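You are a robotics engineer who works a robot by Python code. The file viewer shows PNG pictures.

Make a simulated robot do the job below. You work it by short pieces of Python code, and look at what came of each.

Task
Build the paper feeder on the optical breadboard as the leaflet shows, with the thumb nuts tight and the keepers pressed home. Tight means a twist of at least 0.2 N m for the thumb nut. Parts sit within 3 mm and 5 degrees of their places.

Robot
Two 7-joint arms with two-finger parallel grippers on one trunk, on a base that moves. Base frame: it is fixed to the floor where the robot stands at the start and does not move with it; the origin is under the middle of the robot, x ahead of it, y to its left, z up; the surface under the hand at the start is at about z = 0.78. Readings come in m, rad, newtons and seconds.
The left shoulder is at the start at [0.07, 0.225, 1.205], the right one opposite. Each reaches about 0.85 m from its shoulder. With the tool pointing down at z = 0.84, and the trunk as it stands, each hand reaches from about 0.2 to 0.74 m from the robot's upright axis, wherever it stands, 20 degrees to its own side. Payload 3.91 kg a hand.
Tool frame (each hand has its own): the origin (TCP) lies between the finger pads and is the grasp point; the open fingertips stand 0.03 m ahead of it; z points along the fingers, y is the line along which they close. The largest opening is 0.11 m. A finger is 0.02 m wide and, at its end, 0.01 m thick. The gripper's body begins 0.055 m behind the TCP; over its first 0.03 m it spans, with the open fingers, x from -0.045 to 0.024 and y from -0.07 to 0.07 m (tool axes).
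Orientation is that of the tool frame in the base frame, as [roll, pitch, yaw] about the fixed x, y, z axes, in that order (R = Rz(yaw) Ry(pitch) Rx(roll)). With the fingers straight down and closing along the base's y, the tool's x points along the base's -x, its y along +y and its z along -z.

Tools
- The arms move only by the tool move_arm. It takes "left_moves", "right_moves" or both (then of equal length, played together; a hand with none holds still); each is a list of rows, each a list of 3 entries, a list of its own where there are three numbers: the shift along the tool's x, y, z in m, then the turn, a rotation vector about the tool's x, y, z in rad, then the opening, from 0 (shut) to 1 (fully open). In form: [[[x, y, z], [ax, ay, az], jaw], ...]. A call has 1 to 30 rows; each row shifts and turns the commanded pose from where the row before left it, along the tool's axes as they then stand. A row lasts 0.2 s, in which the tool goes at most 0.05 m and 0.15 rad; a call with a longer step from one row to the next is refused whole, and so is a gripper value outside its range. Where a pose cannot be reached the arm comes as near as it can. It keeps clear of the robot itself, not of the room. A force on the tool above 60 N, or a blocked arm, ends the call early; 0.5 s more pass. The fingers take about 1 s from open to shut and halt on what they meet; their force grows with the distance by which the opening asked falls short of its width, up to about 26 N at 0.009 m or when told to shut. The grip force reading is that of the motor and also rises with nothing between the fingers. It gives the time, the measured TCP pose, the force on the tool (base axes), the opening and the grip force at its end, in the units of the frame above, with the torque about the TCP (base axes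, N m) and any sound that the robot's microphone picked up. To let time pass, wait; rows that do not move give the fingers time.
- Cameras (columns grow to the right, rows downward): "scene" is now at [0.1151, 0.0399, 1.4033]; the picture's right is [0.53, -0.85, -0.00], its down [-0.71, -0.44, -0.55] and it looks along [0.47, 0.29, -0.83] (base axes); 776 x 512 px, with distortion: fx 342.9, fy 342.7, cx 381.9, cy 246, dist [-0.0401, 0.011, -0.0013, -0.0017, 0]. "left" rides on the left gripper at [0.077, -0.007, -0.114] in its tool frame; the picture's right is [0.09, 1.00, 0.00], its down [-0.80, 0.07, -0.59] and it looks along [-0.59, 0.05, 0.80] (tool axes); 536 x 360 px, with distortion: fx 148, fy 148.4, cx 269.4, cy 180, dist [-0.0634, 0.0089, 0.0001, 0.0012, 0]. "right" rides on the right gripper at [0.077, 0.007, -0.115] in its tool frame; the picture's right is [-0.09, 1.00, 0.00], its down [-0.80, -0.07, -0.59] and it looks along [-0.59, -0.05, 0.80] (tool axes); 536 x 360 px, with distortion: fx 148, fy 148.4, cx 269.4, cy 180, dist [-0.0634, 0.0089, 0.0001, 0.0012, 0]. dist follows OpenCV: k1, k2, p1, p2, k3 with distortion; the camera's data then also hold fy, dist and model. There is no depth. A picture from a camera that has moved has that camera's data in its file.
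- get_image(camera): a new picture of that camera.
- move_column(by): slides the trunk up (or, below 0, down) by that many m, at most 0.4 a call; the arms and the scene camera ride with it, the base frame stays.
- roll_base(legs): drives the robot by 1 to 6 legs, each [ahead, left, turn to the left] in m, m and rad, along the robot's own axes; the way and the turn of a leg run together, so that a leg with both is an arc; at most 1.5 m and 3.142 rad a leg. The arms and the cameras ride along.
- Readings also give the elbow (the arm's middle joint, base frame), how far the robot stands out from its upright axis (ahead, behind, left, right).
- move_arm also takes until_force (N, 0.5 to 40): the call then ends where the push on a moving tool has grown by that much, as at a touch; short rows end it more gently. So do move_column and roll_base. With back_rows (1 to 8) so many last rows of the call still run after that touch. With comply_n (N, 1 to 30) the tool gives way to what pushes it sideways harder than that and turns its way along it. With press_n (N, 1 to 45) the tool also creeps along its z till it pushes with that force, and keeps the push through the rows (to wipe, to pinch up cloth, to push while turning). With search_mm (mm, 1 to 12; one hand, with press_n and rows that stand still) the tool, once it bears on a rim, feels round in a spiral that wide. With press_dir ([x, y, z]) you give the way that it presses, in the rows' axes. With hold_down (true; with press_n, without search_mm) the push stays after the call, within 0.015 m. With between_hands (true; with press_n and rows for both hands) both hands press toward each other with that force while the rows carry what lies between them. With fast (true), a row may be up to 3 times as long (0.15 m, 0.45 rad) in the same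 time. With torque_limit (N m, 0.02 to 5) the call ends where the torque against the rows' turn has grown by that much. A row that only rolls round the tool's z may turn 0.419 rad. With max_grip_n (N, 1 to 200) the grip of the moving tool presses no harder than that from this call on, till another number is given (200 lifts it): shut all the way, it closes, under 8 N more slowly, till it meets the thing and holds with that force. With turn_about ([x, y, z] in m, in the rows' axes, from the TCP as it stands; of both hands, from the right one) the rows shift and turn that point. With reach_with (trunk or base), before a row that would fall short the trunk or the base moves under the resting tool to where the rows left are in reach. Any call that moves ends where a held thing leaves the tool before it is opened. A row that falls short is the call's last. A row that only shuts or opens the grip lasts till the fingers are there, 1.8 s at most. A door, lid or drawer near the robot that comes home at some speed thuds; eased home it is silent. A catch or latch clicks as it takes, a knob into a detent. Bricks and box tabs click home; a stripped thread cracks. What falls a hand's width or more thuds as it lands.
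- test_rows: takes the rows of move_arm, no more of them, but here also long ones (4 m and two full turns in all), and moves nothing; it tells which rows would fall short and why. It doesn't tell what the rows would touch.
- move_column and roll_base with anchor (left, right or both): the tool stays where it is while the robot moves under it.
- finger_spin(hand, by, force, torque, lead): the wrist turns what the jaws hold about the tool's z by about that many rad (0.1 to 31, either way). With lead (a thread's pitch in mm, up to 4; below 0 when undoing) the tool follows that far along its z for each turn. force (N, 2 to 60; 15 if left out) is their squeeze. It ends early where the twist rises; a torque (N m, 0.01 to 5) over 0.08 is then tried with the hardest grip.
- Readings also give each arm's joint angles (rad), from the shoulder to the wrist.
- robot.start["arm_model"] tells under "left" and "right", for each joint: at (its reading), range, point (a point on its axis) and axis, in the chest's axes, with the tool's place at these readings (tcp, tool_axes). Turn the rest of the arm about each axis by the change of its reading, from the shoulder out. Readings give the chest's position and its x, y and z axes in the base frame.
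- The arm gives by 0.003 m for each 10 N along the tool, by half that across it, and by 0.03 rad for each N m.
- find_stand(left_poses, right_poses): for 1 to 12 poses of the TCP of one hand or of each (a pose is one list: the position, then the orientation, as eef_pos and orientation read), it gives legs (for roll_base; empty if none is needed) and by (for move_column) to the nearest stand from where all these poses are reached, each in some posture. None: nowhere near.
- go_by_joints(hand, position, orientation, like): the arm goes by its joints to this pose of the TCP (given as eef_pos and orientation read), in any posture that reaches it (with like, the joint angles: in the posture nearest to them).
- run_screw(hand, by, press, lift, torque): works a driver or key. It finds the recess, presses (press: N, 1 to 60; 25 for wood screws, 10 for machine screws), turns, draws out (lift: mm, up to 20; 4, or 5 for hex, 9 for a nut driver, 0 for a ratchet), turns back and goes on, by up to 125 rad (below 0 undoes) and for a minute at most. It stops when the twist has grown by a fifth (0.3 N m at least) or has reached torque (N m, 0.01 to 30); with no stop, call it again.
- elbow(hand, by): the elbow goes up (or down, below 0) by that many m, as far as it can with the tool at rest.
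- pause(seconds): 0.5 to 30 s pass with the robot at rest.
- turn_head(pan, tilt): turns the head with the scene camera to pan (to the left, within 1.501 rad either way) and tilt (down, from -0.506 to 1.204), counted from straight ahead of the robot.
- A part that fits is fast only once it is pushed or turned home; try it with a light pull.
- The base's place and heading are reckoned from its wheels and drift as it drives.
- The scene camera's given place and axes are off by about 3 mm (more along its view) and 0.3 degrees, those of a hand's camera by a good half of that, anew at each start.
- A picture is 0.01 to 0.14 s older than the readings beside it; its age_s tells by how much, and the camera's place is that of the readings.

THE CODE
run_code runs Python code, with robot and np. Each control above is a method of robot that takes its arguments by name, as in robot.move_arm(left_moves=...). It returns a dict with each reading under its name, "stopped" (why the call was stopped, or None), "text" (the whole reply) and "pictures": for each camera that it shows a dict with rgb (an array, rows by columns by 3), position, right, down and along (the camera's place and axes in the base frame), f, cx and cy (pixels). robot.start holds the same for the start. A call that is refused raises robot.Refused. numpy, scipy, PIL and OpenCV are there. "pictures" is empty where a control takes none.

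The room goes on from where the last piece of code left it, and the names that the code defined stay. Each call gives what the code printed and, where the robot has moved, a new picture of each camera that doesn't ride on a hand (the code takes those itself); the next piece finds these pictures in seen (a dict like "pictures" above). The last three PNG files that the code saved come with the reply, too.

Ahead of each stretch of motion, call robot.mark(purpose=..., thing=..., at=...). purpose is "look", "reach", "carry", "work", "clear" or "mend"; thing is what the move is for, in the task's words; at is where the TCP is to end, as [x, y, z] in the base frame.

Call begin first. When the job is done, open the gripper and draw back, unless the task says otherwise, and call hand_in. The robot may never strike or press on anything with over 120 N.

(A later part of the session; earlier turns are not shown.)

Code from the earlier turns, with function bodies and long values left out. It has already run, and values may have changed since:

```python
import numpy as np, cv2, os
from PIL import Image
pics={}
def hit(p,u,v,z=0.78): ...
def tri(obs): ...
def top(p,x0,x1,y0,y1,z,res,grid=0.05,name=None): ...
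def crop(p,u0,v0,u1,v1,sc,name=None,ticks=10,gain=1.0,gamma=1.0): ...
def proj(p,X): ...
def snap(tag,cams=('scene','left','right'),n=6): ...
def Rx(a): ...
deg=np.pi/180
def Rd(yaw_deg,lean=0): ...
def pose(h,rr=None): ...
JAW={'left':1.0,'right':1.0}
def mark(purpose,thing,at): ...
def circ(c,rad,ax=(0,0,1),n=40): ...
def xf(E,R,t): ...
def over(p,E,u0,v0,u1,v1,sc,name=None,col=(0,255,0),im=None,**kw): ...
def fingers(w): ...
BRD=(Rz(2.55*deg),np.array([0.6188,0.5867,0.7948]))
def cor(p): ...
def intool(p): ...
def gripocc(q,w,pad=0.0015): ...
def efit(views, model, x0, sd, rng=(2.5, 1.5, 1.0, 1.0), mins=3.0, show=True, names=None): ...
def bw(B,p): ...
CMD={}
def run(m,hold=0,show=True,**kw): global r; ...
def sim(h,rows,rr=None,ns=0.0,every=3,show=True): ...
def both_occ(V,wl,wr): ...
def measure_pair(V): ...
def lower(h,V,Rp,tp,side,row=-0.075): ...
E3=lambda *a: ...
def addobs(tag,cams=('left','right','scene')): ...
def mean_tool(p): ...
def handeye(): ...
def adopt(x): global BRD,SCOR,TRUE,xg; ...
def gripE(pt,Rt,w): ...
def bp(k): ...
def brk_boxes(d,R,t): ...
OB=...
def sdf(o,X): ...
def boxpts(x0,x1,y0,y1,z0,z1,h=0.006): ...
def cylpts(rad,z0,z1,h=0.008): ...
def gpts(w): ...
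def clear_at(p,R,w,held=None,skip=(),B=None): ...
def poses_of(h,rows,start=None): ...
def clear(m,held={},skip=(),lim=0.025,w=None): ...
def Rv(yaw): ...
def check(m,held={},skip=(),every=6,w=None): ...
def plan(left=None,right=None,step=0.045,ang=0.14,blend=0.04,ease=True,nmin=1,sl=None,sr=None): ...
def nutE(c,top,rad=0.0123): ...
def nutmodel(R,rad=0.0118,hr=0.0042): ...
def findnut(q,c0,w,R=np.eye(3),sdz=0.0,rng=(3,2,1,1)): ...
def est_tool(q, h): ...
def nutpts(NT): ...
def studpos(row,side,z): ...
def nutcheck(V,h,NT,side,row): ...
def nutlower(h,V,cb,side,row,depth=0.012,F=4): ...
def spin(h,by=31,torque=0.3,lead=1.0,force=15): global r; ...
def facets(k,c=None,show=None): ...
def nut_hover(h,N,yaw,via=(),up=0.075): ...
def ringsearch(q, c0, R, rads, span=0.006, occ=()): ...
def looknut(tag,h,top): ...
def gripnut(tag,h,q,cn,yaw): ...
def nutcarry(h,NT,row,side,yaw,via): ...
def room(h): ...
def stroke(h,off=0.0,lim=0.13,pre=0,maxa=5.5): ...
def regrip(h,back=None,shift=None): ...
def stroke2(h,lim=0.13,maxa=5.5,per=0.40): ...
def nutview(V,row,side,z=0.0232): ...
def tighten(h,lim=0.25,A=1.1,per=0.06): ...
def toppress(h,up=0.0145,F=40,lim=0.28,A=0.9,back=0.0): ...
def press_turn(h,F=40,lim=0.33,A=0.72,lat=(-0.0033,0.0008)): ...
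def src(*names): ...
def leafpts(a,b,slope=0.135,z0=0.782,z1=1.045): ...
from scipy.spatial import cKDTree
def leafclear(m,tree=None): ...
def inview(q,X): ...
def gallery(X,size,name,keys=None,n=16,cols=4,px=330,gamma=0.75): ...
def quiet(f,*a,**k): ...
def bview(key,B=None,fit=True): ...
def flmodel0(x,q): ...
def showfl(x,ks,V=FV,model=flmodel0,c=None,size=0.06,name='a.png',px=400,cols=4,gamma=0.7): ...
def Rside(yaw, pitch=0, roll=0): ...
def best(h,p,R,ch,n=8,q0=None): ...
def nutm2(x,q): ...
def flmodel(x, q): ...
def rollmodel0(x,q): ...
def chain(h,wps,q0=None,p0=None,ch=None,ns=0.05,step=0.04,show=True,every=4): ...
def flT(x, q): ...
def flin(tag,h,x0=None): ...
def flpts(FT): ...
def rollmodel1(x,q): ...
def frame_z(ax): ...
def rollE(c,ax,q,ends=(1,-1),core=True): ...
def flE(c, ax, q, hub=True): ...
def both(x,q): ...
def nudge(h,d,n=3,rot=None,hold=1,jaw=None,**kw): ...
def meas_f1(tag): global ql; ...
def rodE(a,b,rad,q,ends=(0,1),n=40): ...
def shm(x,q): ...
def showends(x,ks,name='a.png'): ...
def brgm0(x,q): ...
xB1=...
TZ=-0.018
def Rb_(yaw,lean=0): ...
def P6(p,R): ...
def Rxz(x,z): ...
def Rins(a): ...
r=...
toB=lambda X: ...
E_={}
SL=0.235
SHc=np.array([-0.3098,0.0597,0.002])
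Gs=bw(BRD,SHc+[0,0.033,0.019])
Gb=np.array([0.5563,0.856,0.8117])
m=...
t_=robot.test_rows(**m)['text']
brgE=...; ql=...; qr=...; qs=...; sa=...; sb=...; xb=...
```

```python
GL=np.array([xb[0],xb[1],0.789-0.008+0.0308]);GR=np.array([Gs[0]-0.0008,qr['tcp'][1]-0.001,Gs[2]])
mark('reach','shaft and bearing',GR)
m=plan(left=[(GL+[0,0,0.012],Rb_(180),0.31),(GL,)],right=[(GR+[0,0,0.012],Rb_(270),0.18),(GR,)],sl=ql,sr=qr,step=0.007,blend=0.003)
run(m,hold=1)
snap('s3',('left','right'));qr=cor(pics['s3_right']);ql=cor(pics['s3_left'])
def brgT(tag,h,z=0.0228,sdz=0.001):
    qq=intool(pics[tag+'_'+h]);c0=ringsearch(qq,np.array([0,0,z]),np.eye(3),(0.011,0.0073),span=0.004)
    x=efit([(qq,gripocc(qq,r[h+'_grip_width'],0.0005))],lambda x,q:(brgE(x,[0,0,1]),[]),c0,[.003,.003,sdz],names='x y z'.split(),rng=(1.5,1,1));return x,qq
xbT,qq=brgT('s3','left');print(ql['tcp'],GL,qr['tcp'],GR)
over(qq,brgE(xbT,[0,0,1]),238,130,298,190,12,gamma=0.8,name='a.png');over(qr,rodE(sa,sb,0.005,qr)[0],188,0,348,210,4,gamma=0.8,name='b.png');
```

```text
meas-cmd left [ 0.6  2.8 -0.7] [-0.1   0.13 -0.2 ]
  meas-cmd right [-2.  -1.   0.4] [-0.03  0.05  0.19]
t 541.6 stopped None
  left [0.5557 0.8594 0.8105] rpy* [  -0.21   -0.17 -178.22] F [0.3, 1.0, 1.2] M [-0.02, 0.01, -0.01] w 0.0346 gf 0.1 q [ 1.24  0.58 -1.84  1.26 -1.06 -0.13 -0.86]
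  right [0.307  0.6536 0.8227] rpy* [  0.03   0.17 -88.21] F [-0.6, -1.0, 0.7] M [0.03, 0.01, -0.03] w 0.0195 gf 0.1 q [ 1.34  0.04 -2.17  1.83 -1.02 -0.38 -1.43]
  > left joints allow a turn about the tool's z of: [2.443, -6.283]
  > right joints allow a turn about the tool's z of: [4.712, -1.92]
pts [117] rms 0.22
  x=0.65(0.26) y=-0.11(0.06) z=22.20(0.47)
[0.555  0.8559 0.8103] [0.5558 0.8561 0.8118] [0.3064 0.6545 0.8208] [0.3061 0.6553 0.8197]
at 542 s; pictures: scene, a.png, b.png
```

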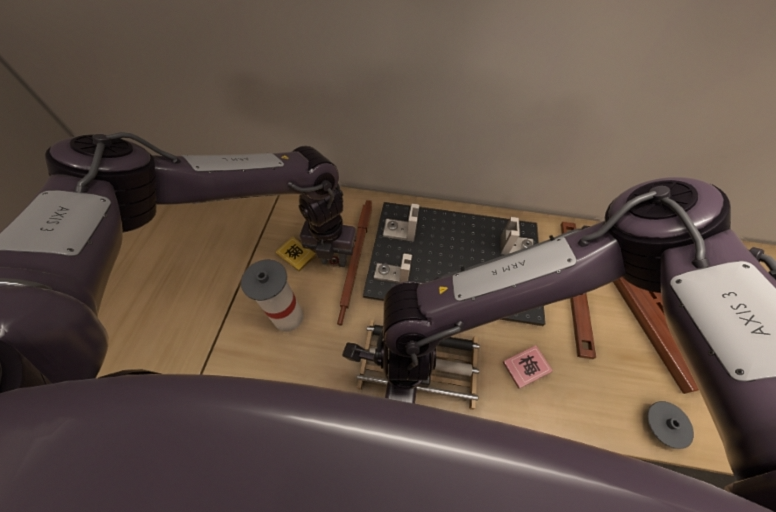

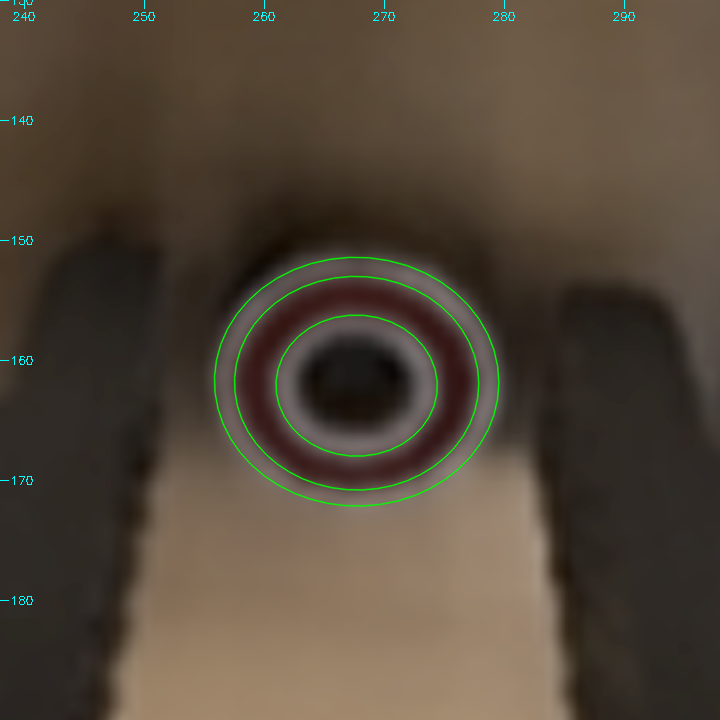

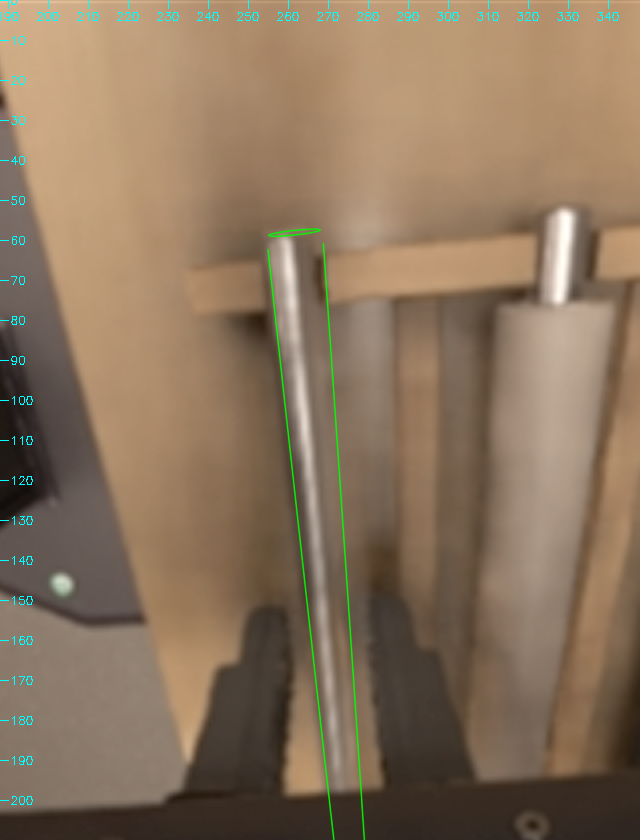

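```python
run({'left_moves':[[[0,0,0],[0,0,0],0.0]]*2,'right_moves':[[[0,0,0],[0,0,0],0.0]]*2})
snap('s4',('left','right'))
mark('carry','shaft and bearing',GR+[0,0,0.035])
run(plan(left=[(CMD['left'][0]+[0,0,0.045],)],right=[(CMD['right'][0]+[0,0,0.035],)],step=0.02),hold=3)
print(r['right_mean force'])
snap('s5');xbT,qq=brgT('s5','left')
shT=lambda q:rodE([0.085,0,0.020],[-0.15,0,0.020],0.005,q)[0]
Image.fromarray(np.hstack([over(intool(pics[k]),shT(intool(pics[k])),228,40,308,210,6,gamma=0.8) for k in('s4_right','s5_right')])).save('b.png')
over(qq,brgE(xbT,[0,0,1]),238,130,298,190,12,gamma=0.8,name='a.png');
qs=cor(pics['s5_scene']);qr=cor(pics['s5_right']);over(qs,xf(shT(intool(pics['s5_right'])),qr['Rt'],qr['tcp']),340,350,500,420,9,name='c.png');
```

```text
meas-cmd left [-1.3  0.8 -0.9] [-0.22  0.13 -0.2 ]
  meas-cmd right [-2.  -1.5  0.9] [-0.15  0.12  0.19]
t 542.6 stopped None
  left [0.5538 0.8574 0.8103] rpy* [  -0.09   -0.17 -178.22] F [0.7, -0.2, 0.7] M [-0.01, 0.01, 0.01] w 0.0247 gf 25.8 q [ 1.24  0.58 -1.84  1.26 -1.06 -0.13 -0.85]
  right [0.307  0.6531 0.8232] rpy* [ -0.03   0.06 -88.21] F [-0.8, -0.2, -1.1] M [-0.05, 0.0, -0.03] w 0.0093 gf 26.1 q [ 1.34  0.05 -2.17  1.83 -1.03 -0.38 -1.43]
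  > left joints allow a turn about the tool's z of: [2.443, -6.283]
  > right joints allow a turn about the tool's z of: [4.712, -1.92]
  meas-cmd left [-1.1  2.2 -0.2] [-0.11  0.19 -0.2 ]
  meas-cmd right [-1.8 -1.   0.4] [-0.03  0.12  0.19]
t 543.9 stopped None
  left [0.554  0.8588 0.856 ] rpy* [  -0.21   -0.23 -178.22] F [0.1, -0.9, -0.8] M [-0.01, 0.02, -0.02] w 0.0247 gf 25.7 q [ 1.32  0.65 -1.8   1.39 -1.16 -0.13 -0.8 ]
  right [0.3072 0.6536 0.8577] rpy* [ -0.03   0.17 -88.21] F [-0.2, -0.1, -1.4] M [0.05, -0.01, 0.01] w 0.009 gf 25.4 q [ 1.4   0.07 -2.11  1.92 -1.1  -0.35 -1.36]
  > left joints allow a turn about the tool's z of: [2.443, -4.014]
  > right joints allow a turn about the tool's z of: [4.538, -1.92]
[0.18, 0.28, -1.62]
pts [99] rms 0.22
  x=0.91(0.29) y=-0.09(0.06) z=22.58(0.52)
at 544 s; pictures: scene, b.png, a.png, c.png
```

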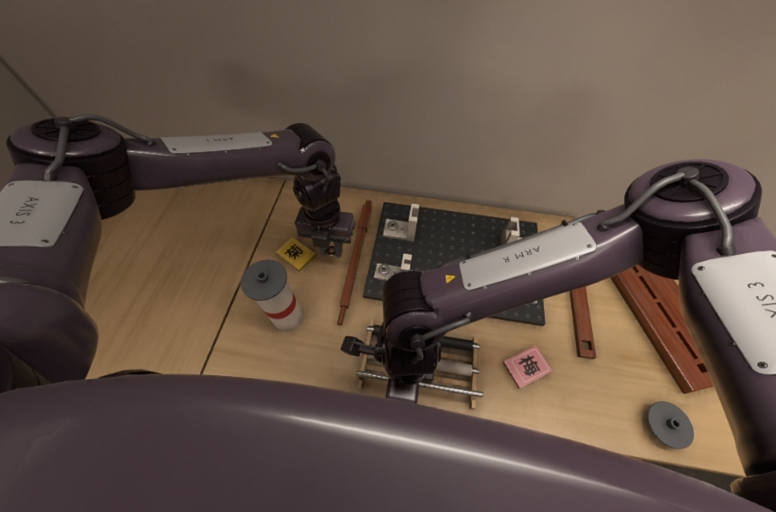

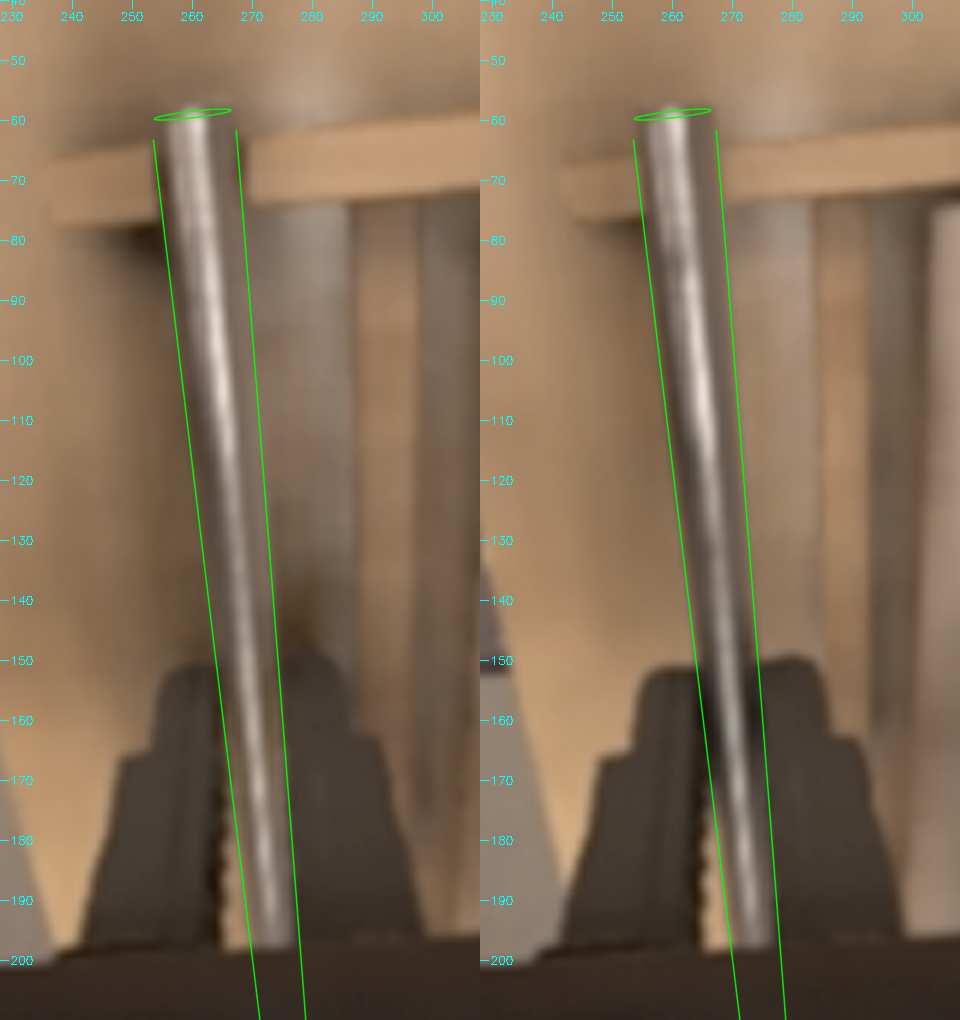

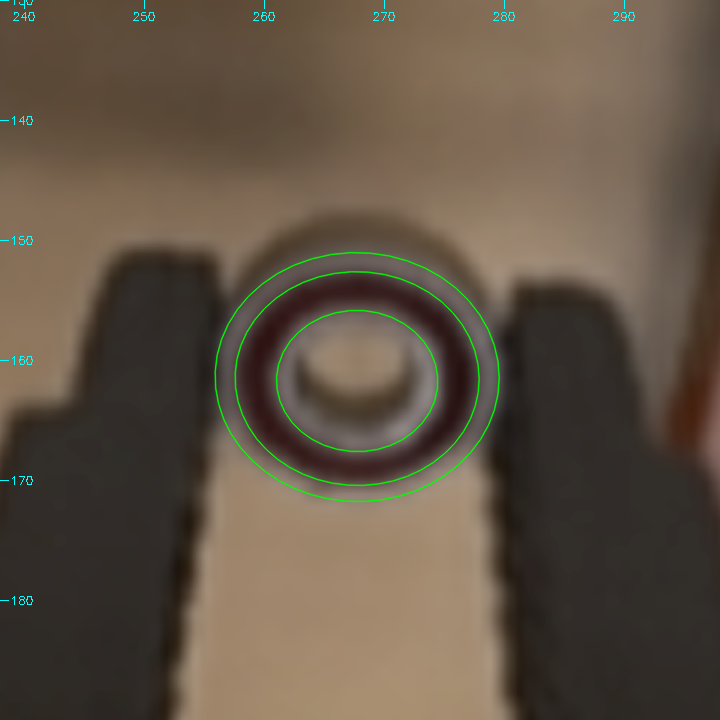

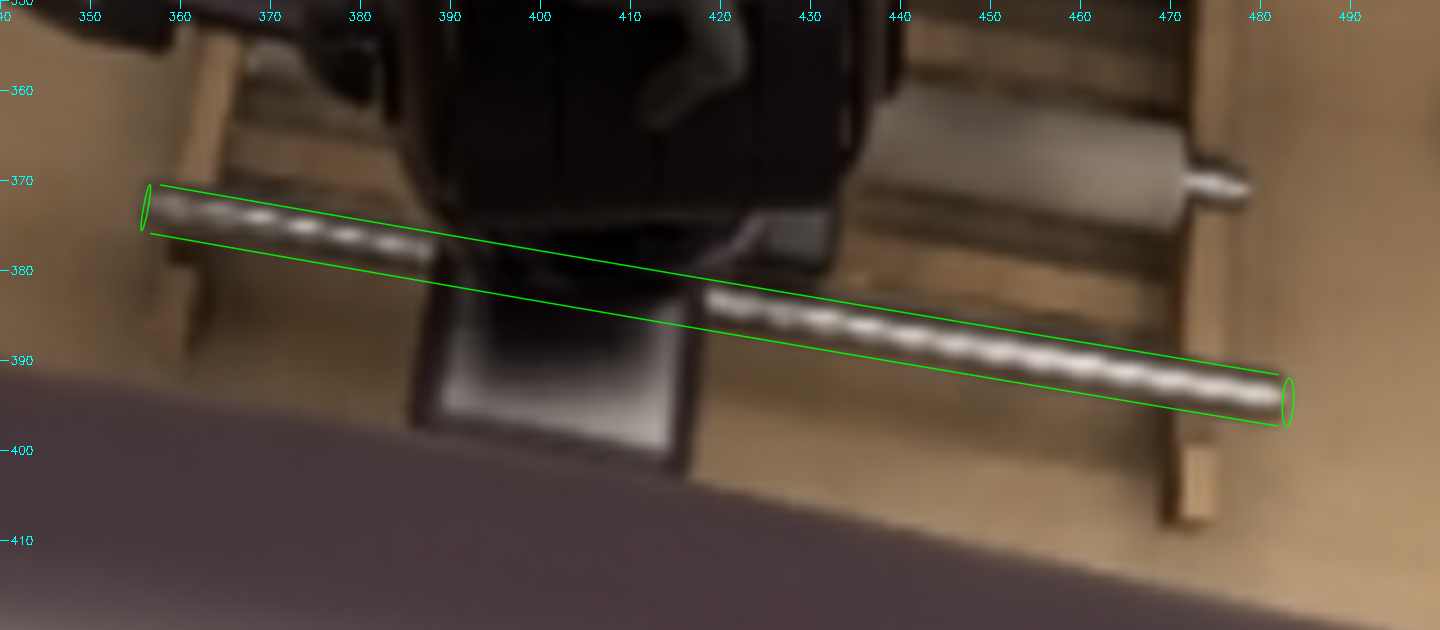

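```python
def armclear(m,names=('roll','wall','RL','RR','FL','FR','table'),rad=0.058):
    for k,rows in m.items():
        h=k[:-6];best={}
        for i,(q,(p,R,pts,axs)) in enumerate(sim(h,rows,show=False)):
            L=np.vstack([np.linspace(pts[3],pts[4],12),np.linspace(pts[4],pts[5],4),np.linspace(pts[5],p-0.2*R[:,2],4)]);X=(L-BRD[1])@BRD[0]
            for nm_ in names:
                if nm_ not in OB: continue
                d=min(sdf(o_,X).min() for o_ in OB[nm_])-rad
                if d<best.get(nm_,(9,))[0]: best[nm_]=(round(d*1000)/1000,i)
        print(' arm',h,{k:v for k,v in best.items() if v[0]<0.08})
def handclear(m,heldL=None,heldR=None):
    n=max(len(v) for v in m.values());PL=poses_of('left',m['left_moves']) if 'left_moves' in m else None;PR=poses_of('right',m['right_moves']) if 'right_moves' in m else None
    N=len(PL or PR);PL=PL or [(*pose('left'),r['left_grip_width'])]*N;PR=PR or [(*pose('right'),r['right_grip_width'])]*N;best={}
    for i,((p,R,w),(p2,R2,w2)) in enumerate(zip(PL,PR)):
        A=gpts(max(w,r['left_grip_width'] if JAW['left']==0 else 0));B=gpts(max(w2,r['right_grip_width'] if JAW['right']==0 else 0))
        if heldL is not None: A=A|{'held':heldL}
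        if heldR is not None: B=B|{'held':heldR}
        for a,X in A.items():
            tr=cKDTree(X@R.T+p)
            for b,Y in B.items():
                d=tr.query(Y@R2.T+p2)[0].min()
                if d<best.get((a,b),(9,))[0]: best[(a,b)]=(d,i//2)
    print(' hands',{'L%s-R%s'%k:(round(v[0]*1000),v[1]) for k,v in best.items() if v[0]<0.04})
shpts=np.array([[x_,0.005*np.cos(a_),0.02+0.005*np.sin(a_)] for x_ in np.arange(-0.15,0.0856,0.005) for a_ in np.arange(0,6.28,1.05)])
PRm=np.array([0.54,0.64,0.975]);RRm=Rd(270);tail=PRm+RRm@[0.0855,0,0.020]
Rpm=Rxz([1,0,0],[0,-1,0]);PLm=tail+[0,0.030,0]-Rpm@[0.0009,0,0.0306]
pl=CMD['left'][0];pr=CMD['right'][0]
m=plan(left=[(pl+[0.005,0,0.05],Rx(-12*deg)@Rd(180)),(PLm+[0.008,0.045,0.0],Rx(-72*deg)@Rd(180)),(PLm,Rpm)],right=[(pr+[0.06,-0.02,0.08],Rd(270)),(PRm+[-0.01,-0.025,0],),(PRm,)],step=0.035)
check(m,held={'right':shpts},w={'left':0.025});armclear(m);handclear(m,heldR=shpts)
```

```text
13 rows: every row is in reach
 clearance left {}
 clearance right {'fing-rack': (21, 0)}
   5 [0.553 0.844 0.935] [ 1.21  0.98 -1.59  1.47 -0.88  0.5  -1.06] e 0.000 elbow [0.29 1.11 1.24]
   11 [0.54  0.794 0.959] [ 0.8   0.9  -1.34  1.27 -0.47  1.15 -1.03] e 0.000 elbow [0.27 1.09 1.17]
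   12 [0.538 0.786 0.959] [ 0.76  0.87 -1.31  1.25 -0.44  1.18 -1.02] e 0.000 elbow [0.27 1.09 1.16]
   5 [0.404 0.627 0.948] [ 1.63  0.25 -1.97  1.93 -1.19 -0.08 -1.5 ] e 0.000 elbow [0.42 0.36 1.32]
   11 [0.535 0.628 0.977] [ 1.7   0.18 -1.97  1.49 -1.2   0.15 -1.84] e 0.000 elbow [0.42 0.38 1.34]
   12 [0.538 0.637 0.977] [ 1.69  0.15 -1.97  1.45 -1.21  0.16 -1.84] e 0.000 elbow [0.42 0.39 1.34]
 arm left {'roll': (0.044, 12)}
 arm right {}
 hands {'Lfing-Rheld': (32, 12)}
at 544 s; pictures: scene
```

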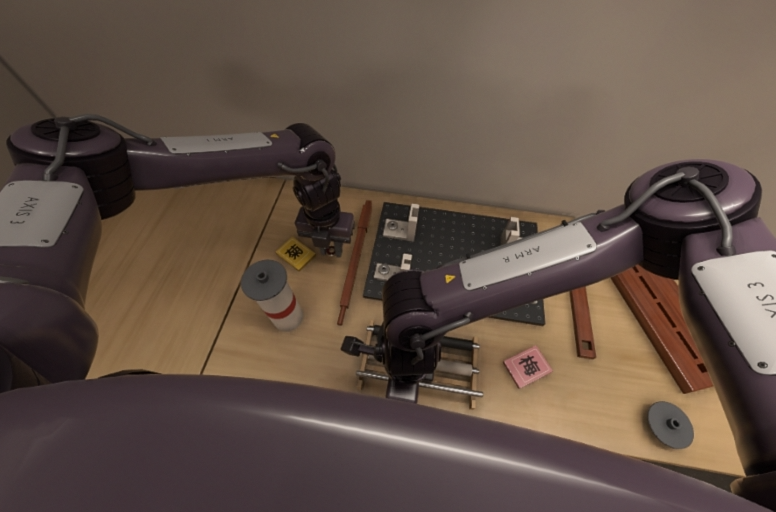

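```python
mark('carry','bearing',PLm)
run(m,hold=1);print(r['left_elbow'])
snap('s6');qs=cor(pics['s6_scene']);qr=cor(pics['s6_right']);ql=cor(pics['s6_left'])
def pm_model(q,dS=np.zeros(3),dB=np.zeros(3)):
    a=qr['tcp']+qr['Rt']@[0.0855,0,0.020]+dS;b=qr['tcp']+qr['Rt']@[-0.1495,0,0.020]+dS
    c=ql['tcp']+ql['Rt']@[xbT[0],xbT[1],0.0226]+dB;ax=ql['Rt'][:,2]
    return rodE(a,b,0.005,q)[0]+circ(c,0.013,ax)+circ(c+ax*0.008,0.013,ax)+circ(c+ax*0.008,0.005,ax)+xf(fingers(0.0255),ql['Rt'],ql['tcp']+dB)
u,v=proj(qs,tail+[0,0.015,0])[0]
over(ql,pm_model(ql),228,100,308,190,11,gamma=0.7,name='a.png');over(qr,pm_model(qr),218,0,308,90,11,gamma=0.7,name='b.png');over(qs,pm_model(qs),u-40,v-25,u+40,v+25,15,gamma=0.7,name='c.png');
```

```text
meas-cmd left [-2.7 -1.3 -1.3] [-0.05 -0.11  0.17]
  meas-cmd right [-0.7 -1.5 -0.9] [ 0.   -0.21  0.3 ]
t 547.2 stopped None
  left [0.5364 0.7848 0.9537] rpy* [  90.05    0.11 -179.83] F [-0.5, -0.1, -1.1] M [0.02, 0.02, -0.02] w 0.0247 gf 26.3 q [ 0.76  0.88 -1.32  1.28 -0.4   1.16 -0.99]
  right [0.5393 0.6385 0.9741] rpy* [  0.21   0.   -89.7 ] F [-0.3, -0.3, -1.4] M [0.04, 0.02, -0.01] w 0.009 gf 25.5 q [ 1.71  0.15 -1.98  1.46 -1.2   0.17 -1.83]
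  > left joints allow a turn about the tool's z of: [3.316, -4.712]
  > right joints allow a turn about the tool's z of: [4.887, -1.571]
[0.265, 1.0896, 1.1591]
at 547 s; pictures: scene, a.png, b.png, c.png
```

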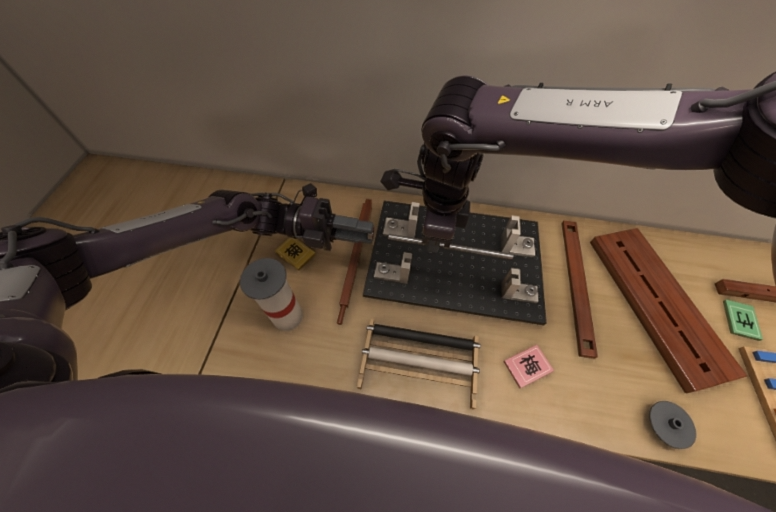

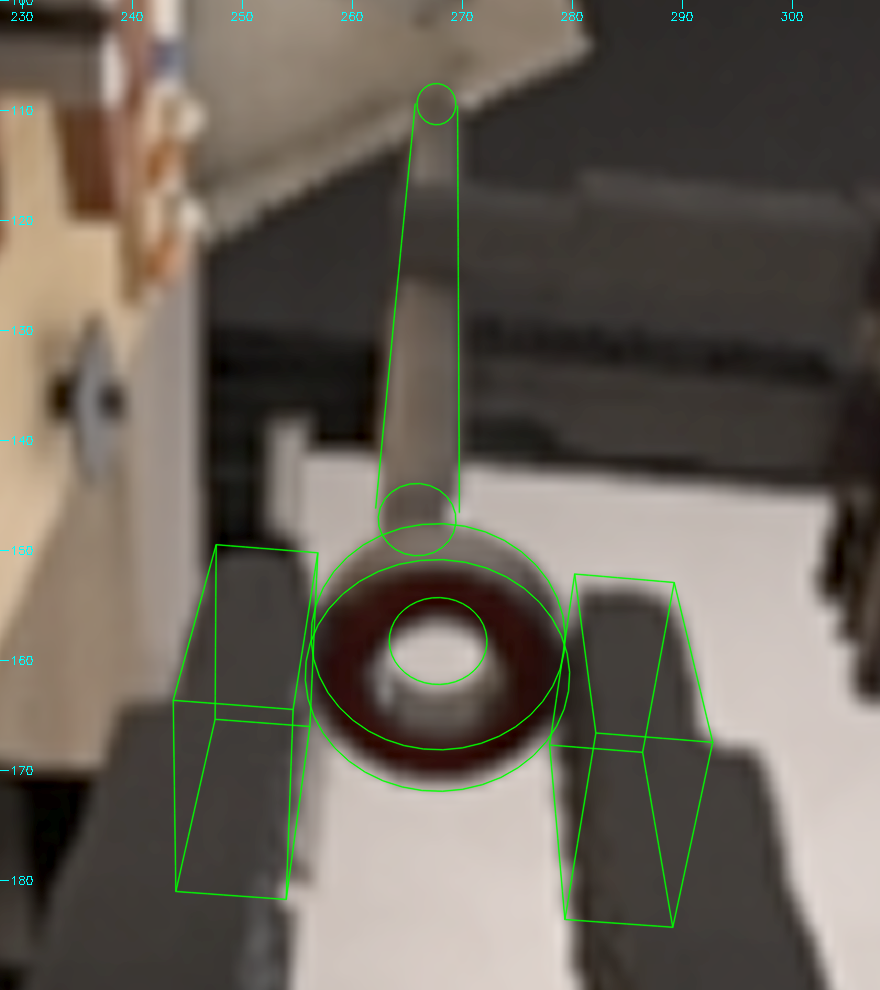

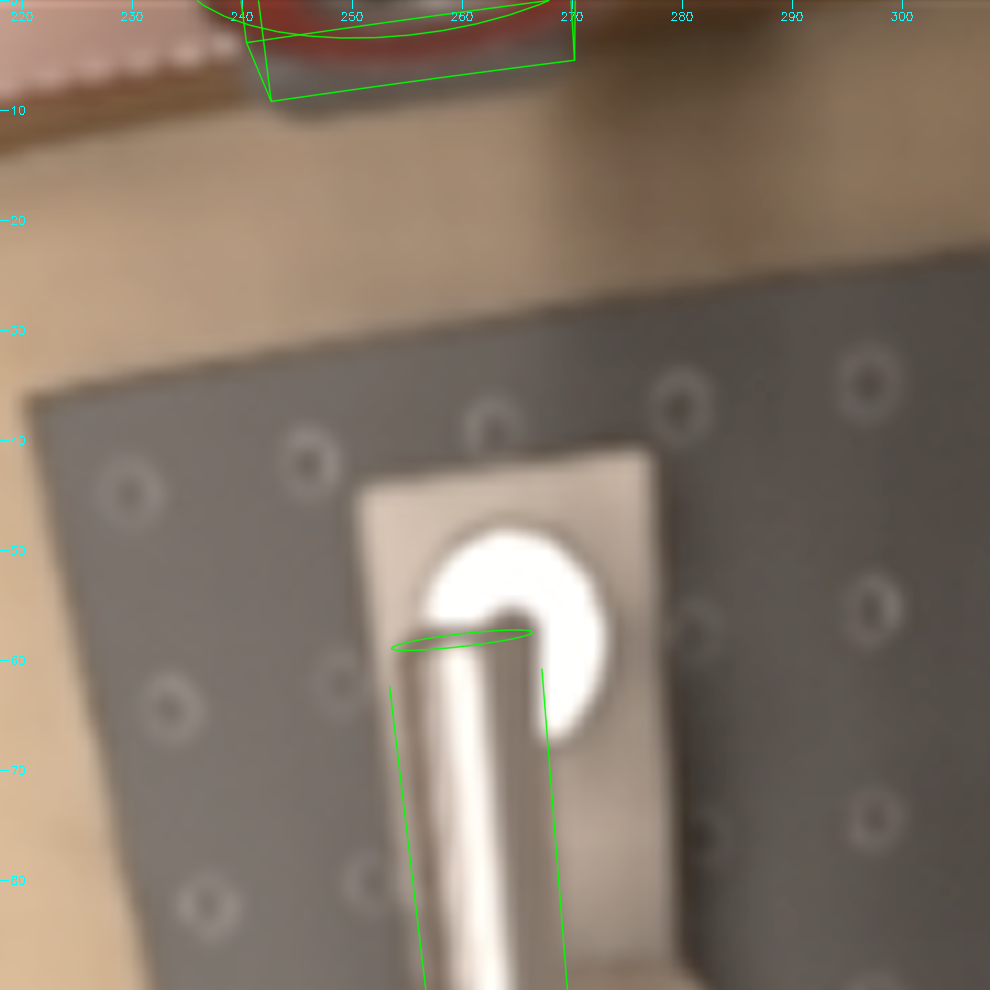

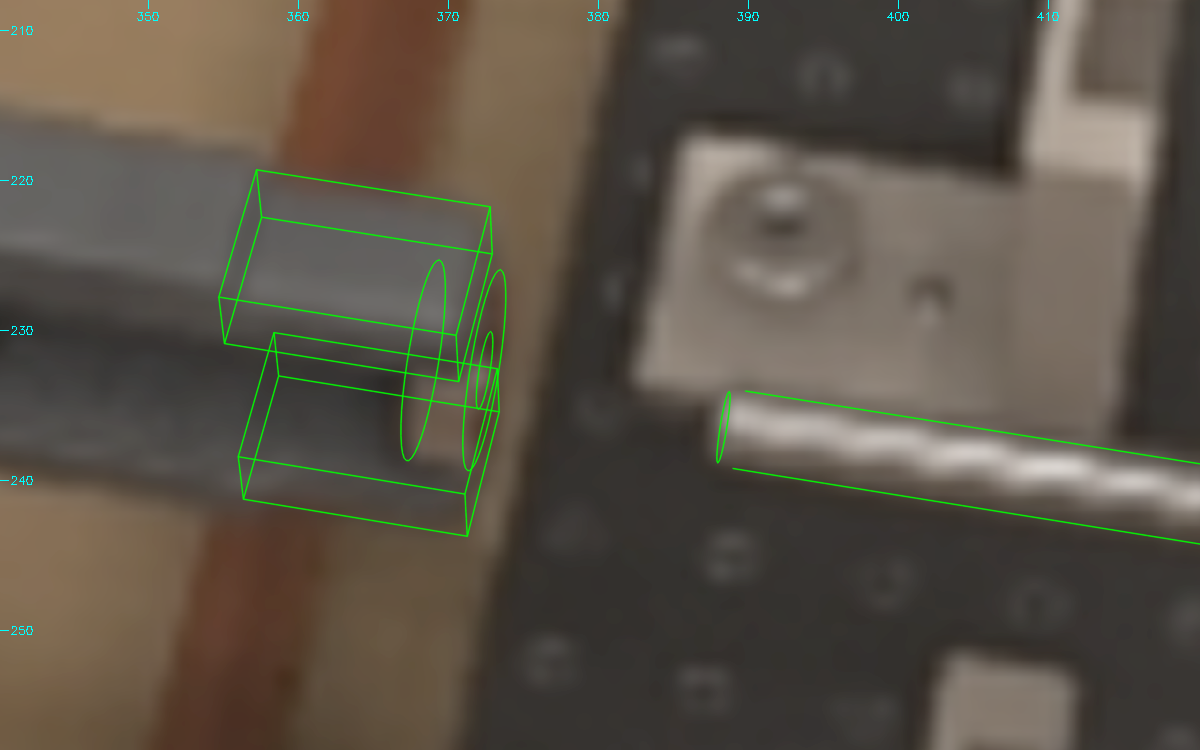

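```python
def pm_off():
    a=qr['tcp']+qr['Rt']@[0.0855,0,0.020];c=ql['tcp']+ql['Rt']@[xbT[0],xbT[1],0.0306];return c-a
o=pm_off();print('bearing - tail',o*1000)
d=-o+[-0.0003,0.006,0.0002]
mark('carry','bearing',pose('left')[0]+d)
nudge('left',d,n=4)
def pm_look(tag):
    global qs,qr,ql
    snap(tag);qs=cor(pics[tag+'_scene']);qr=cor(pics[tag+'_right']);ql=cor(pics[tag+'_left']);print('bearing - tail (kinematic)',pm_off()*1000)
    over(ql,pm_model(ql),238,105,298,180,13,gamma=0.7,name='a.png');over(qr,pm_model(qr),218,15,308,95,12,gamma=0.7,name='b.png')
pm_look('s7')
crop(pics['s6_left'],222,122,252,152,24,'c.png',gamma=0.6,ticks=5);
```

```text
bearing - tail [ 0.8102 31.2813  2.6193]
  meas-cmd left [ 0.8 -0.5 -1.9] [ 0.07 -0.11  0.17]
t 548.3 stopped None
  left [0.5387 0.7603 0.9507] rpy* [  89.93    0.11 -179.83] F [-0.8, 0.5, 0.3] M [0.03, 0.0, -0.03] w 0.0247 gf 26.0 q [ 0.75  0.85 -1.31  1.3  -0.39  1.1  -0.98]
  > left joints allow a turn about the tool's z of: [3.316, -4.712]
bearing - tail (kinematic) [0.2935 5.1903 0.6289]
at 548 s; pictures: scene, a.png, b.png, c.png
```

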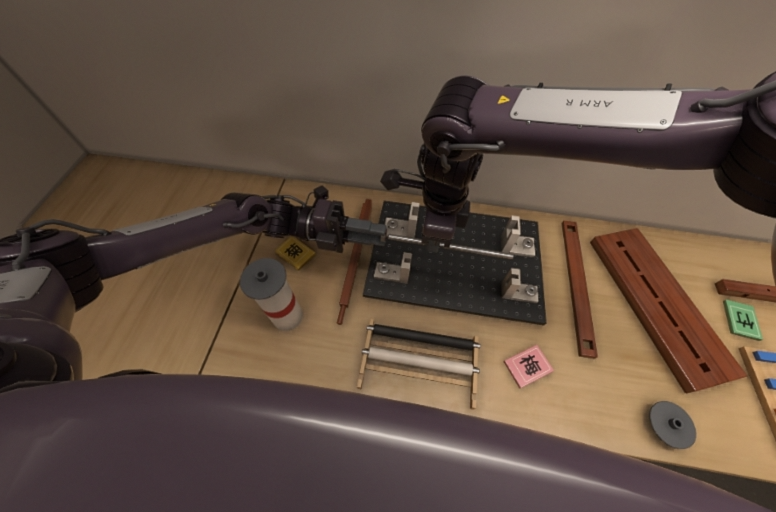

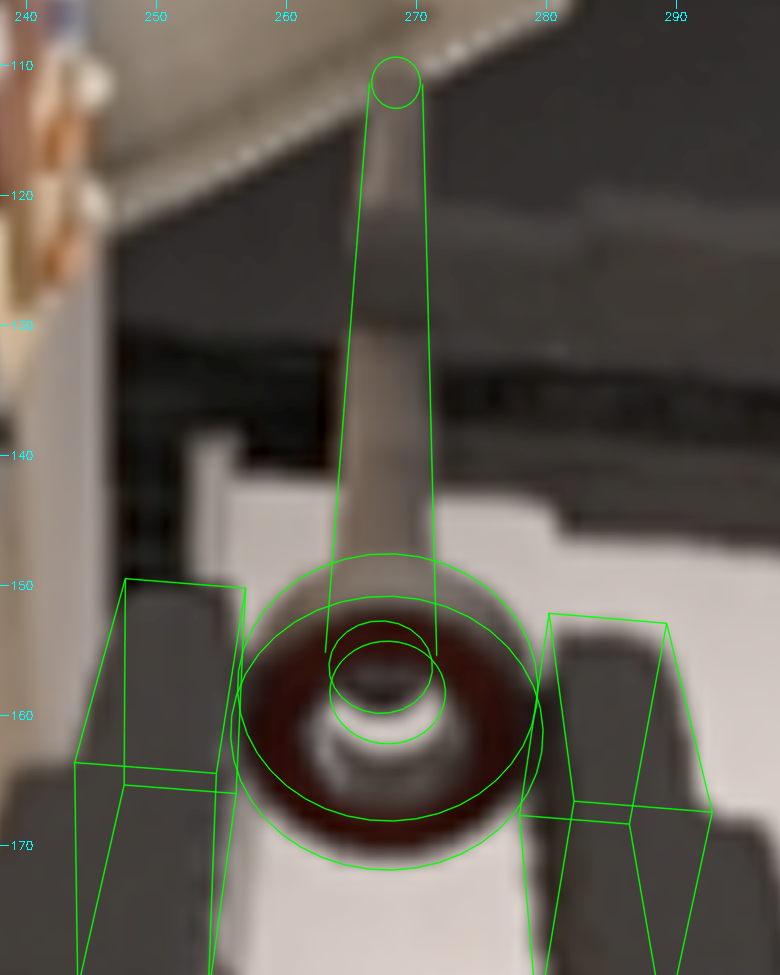

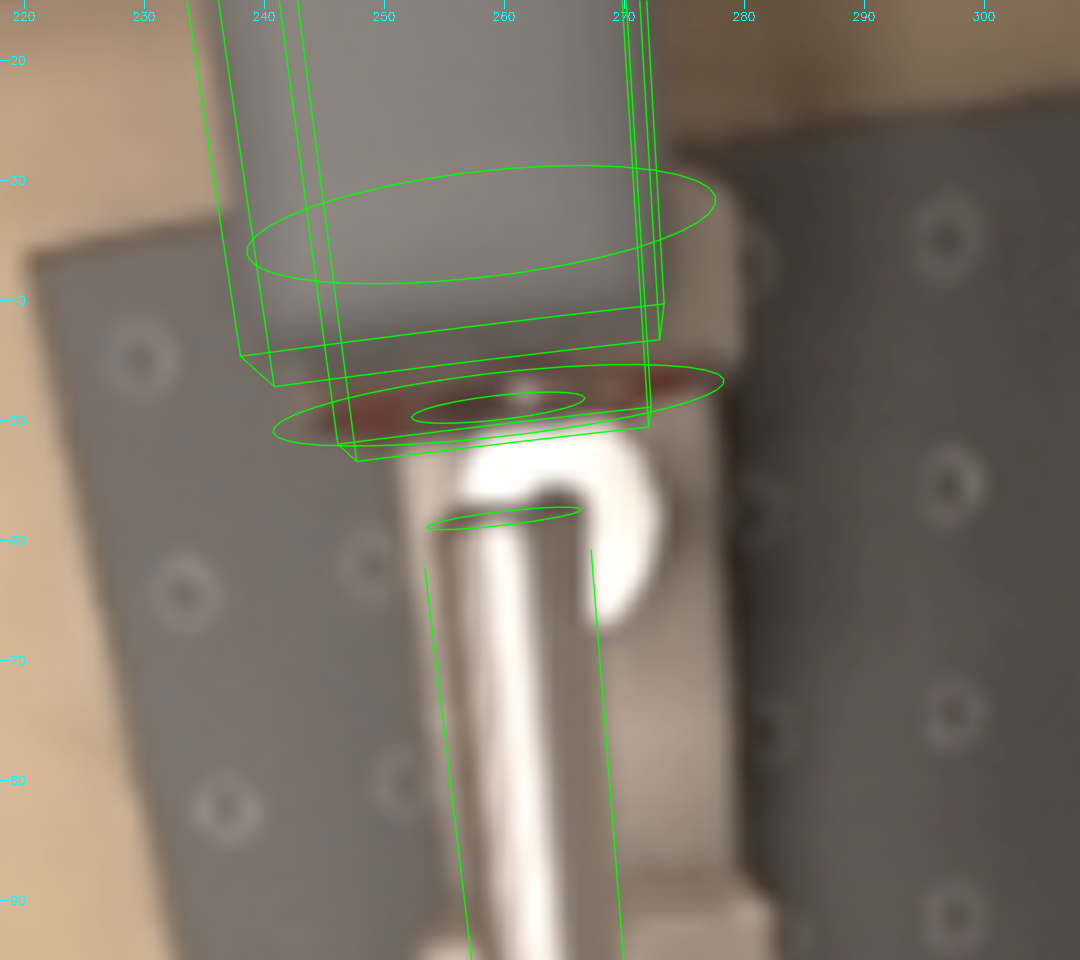

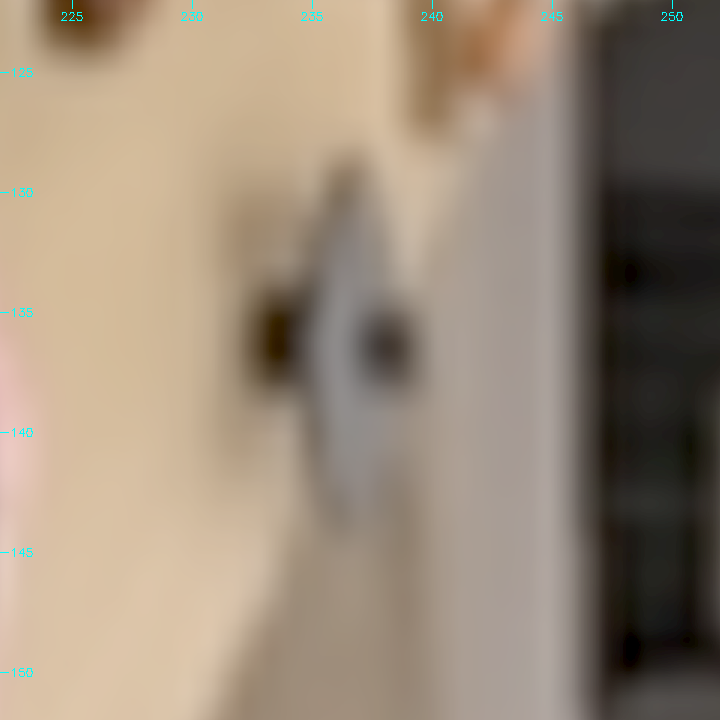

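```python
Rt=pose('left')[1]
rows=[[list(map(float,Rt.T@np.array(d))),[0,0,0],0.0] for d in [[-0.0005,-0.001,-0.0003],[-0.0005,-0.001,-0.0002]]+[[0,-0.002,0]]*7]
y0=pose('left')[0][1];mark('carry','bearing',pose('left')[0]+[-0.001,-0.016,0])
run({'left_moves':rows},until_force=4);print('went',(y0-pose('left')[0][1])*1000,'R force',r['right_wrist_force'])
pm_look('s8')
```

```text
meas-cmd left [ 1.1  0.4 -1.1] [ 0.07 -0.11  0.17]
t 550.5 stopped None
  left [0.538  0.7452 0.951 ] rpy* [  89.93    0.11 -179.83] F [0.0, -0.1, -0.2] M [0.02, -0.03, 0.02] w 0.0247 gf 25.5 q [ 0.74  0.83 -1.3   1.31 -0.38  1.07 -0.97]
  > left joints allow a turn about the tool's z of: [3.316, -4.712]
went 15.100000000000001 R force [-1.2, -0.2, -1.4]
bearing - tail (kinematic) [-2.8156 -9.087  -1.4679]
at 551 s; pictures: scene, a.png, b.png
```

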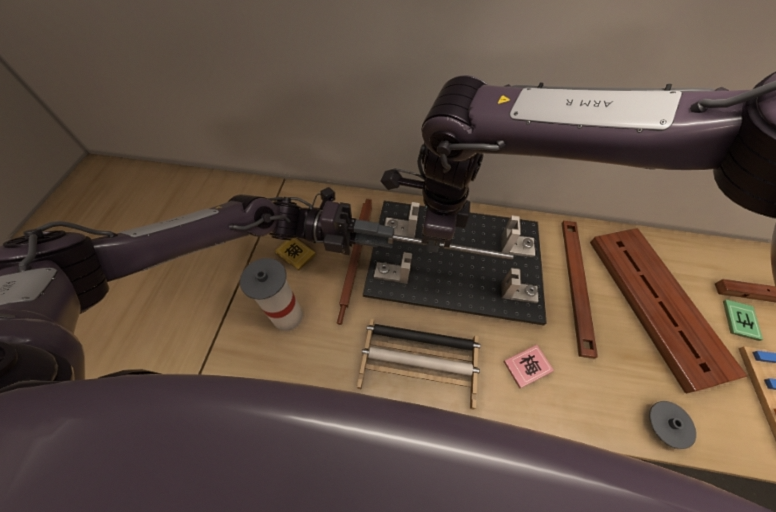

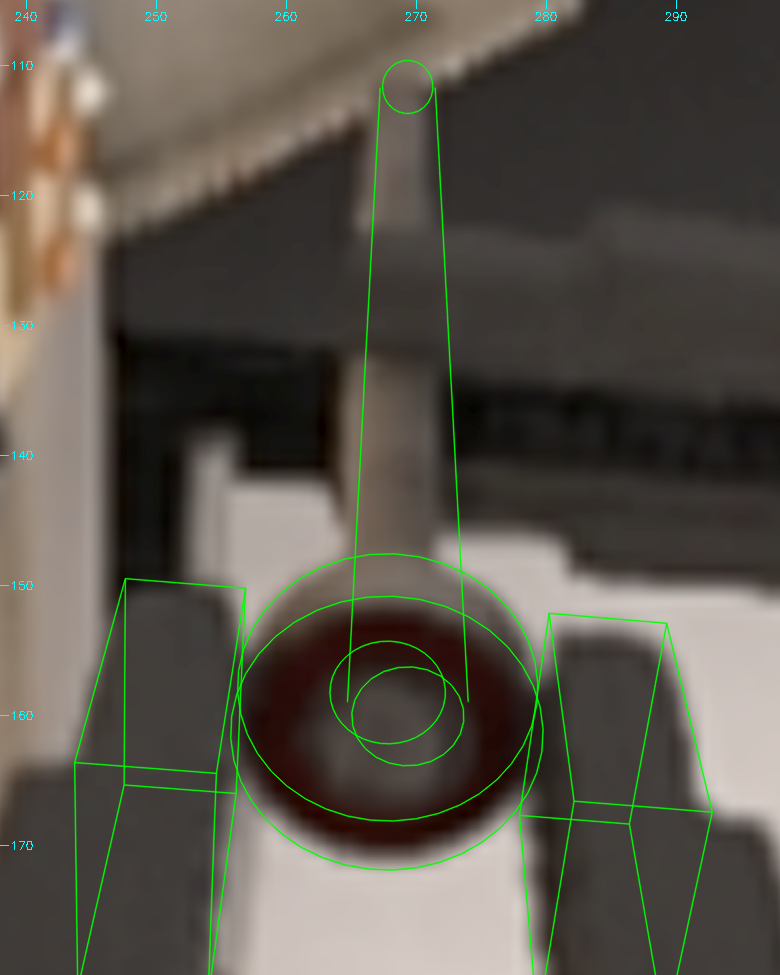

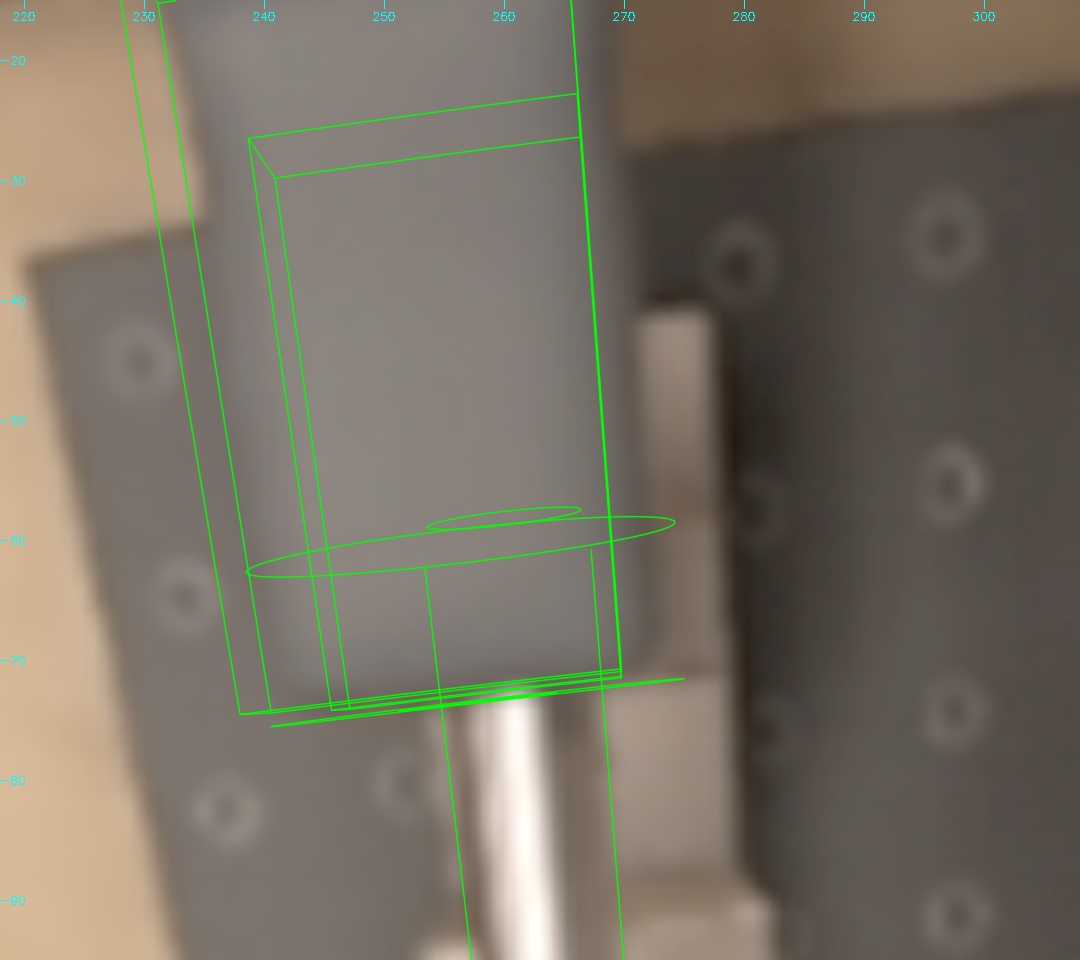

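```python
mark('carry','bearing',pose('left')[0]+[0,-0.0015,0])
run({'left_moves':[[[0,0,0.0015],[0,0,0],0.0],[[0,0,0],[0,0,0],0.40]]},show=False)
snap('s9');qs=cor(pics['s9_scene']);qr=cor(pics['s9_right']);ql=cor(pics['s9_left'])
def unit0(x,q):
    E1,O1=rollE(x[:3],[0,0,1],q,ends=(-1,),core=False);E2,O2=flE(x[:3]+[0,0,0.093],[0,0,1],q);return E1+E2,O1+O2
xr_=efit([(qs,[])],unit0,bw(BRD,[-0.2085,0.3537,0.072]),[.004,.004,0.001],names='x y z'.split(),rng=(3,2,1.5,1));print((xr_-BRD[1])@BRD[0])
showfl(xr_,[0],[qs],unit0,size=0.13,px=700,cols=1,name='a.png')
over(intool(pics['s9_right']),rodE([0.0855,0,0.02],[-0.15,0,0.02],0.005,intool(pics['s9_right']))[0],218,15,308,95,10,gamma=0.7,name='b.png');
```

```text
pts [291] rms 0.24
  x=401.50(0.24) y=920.89(0.28) z=869.99(0.63)
[-0.208   0.3554  0.0713]
at 551 s; pictures: scene, a.png, b.png
```

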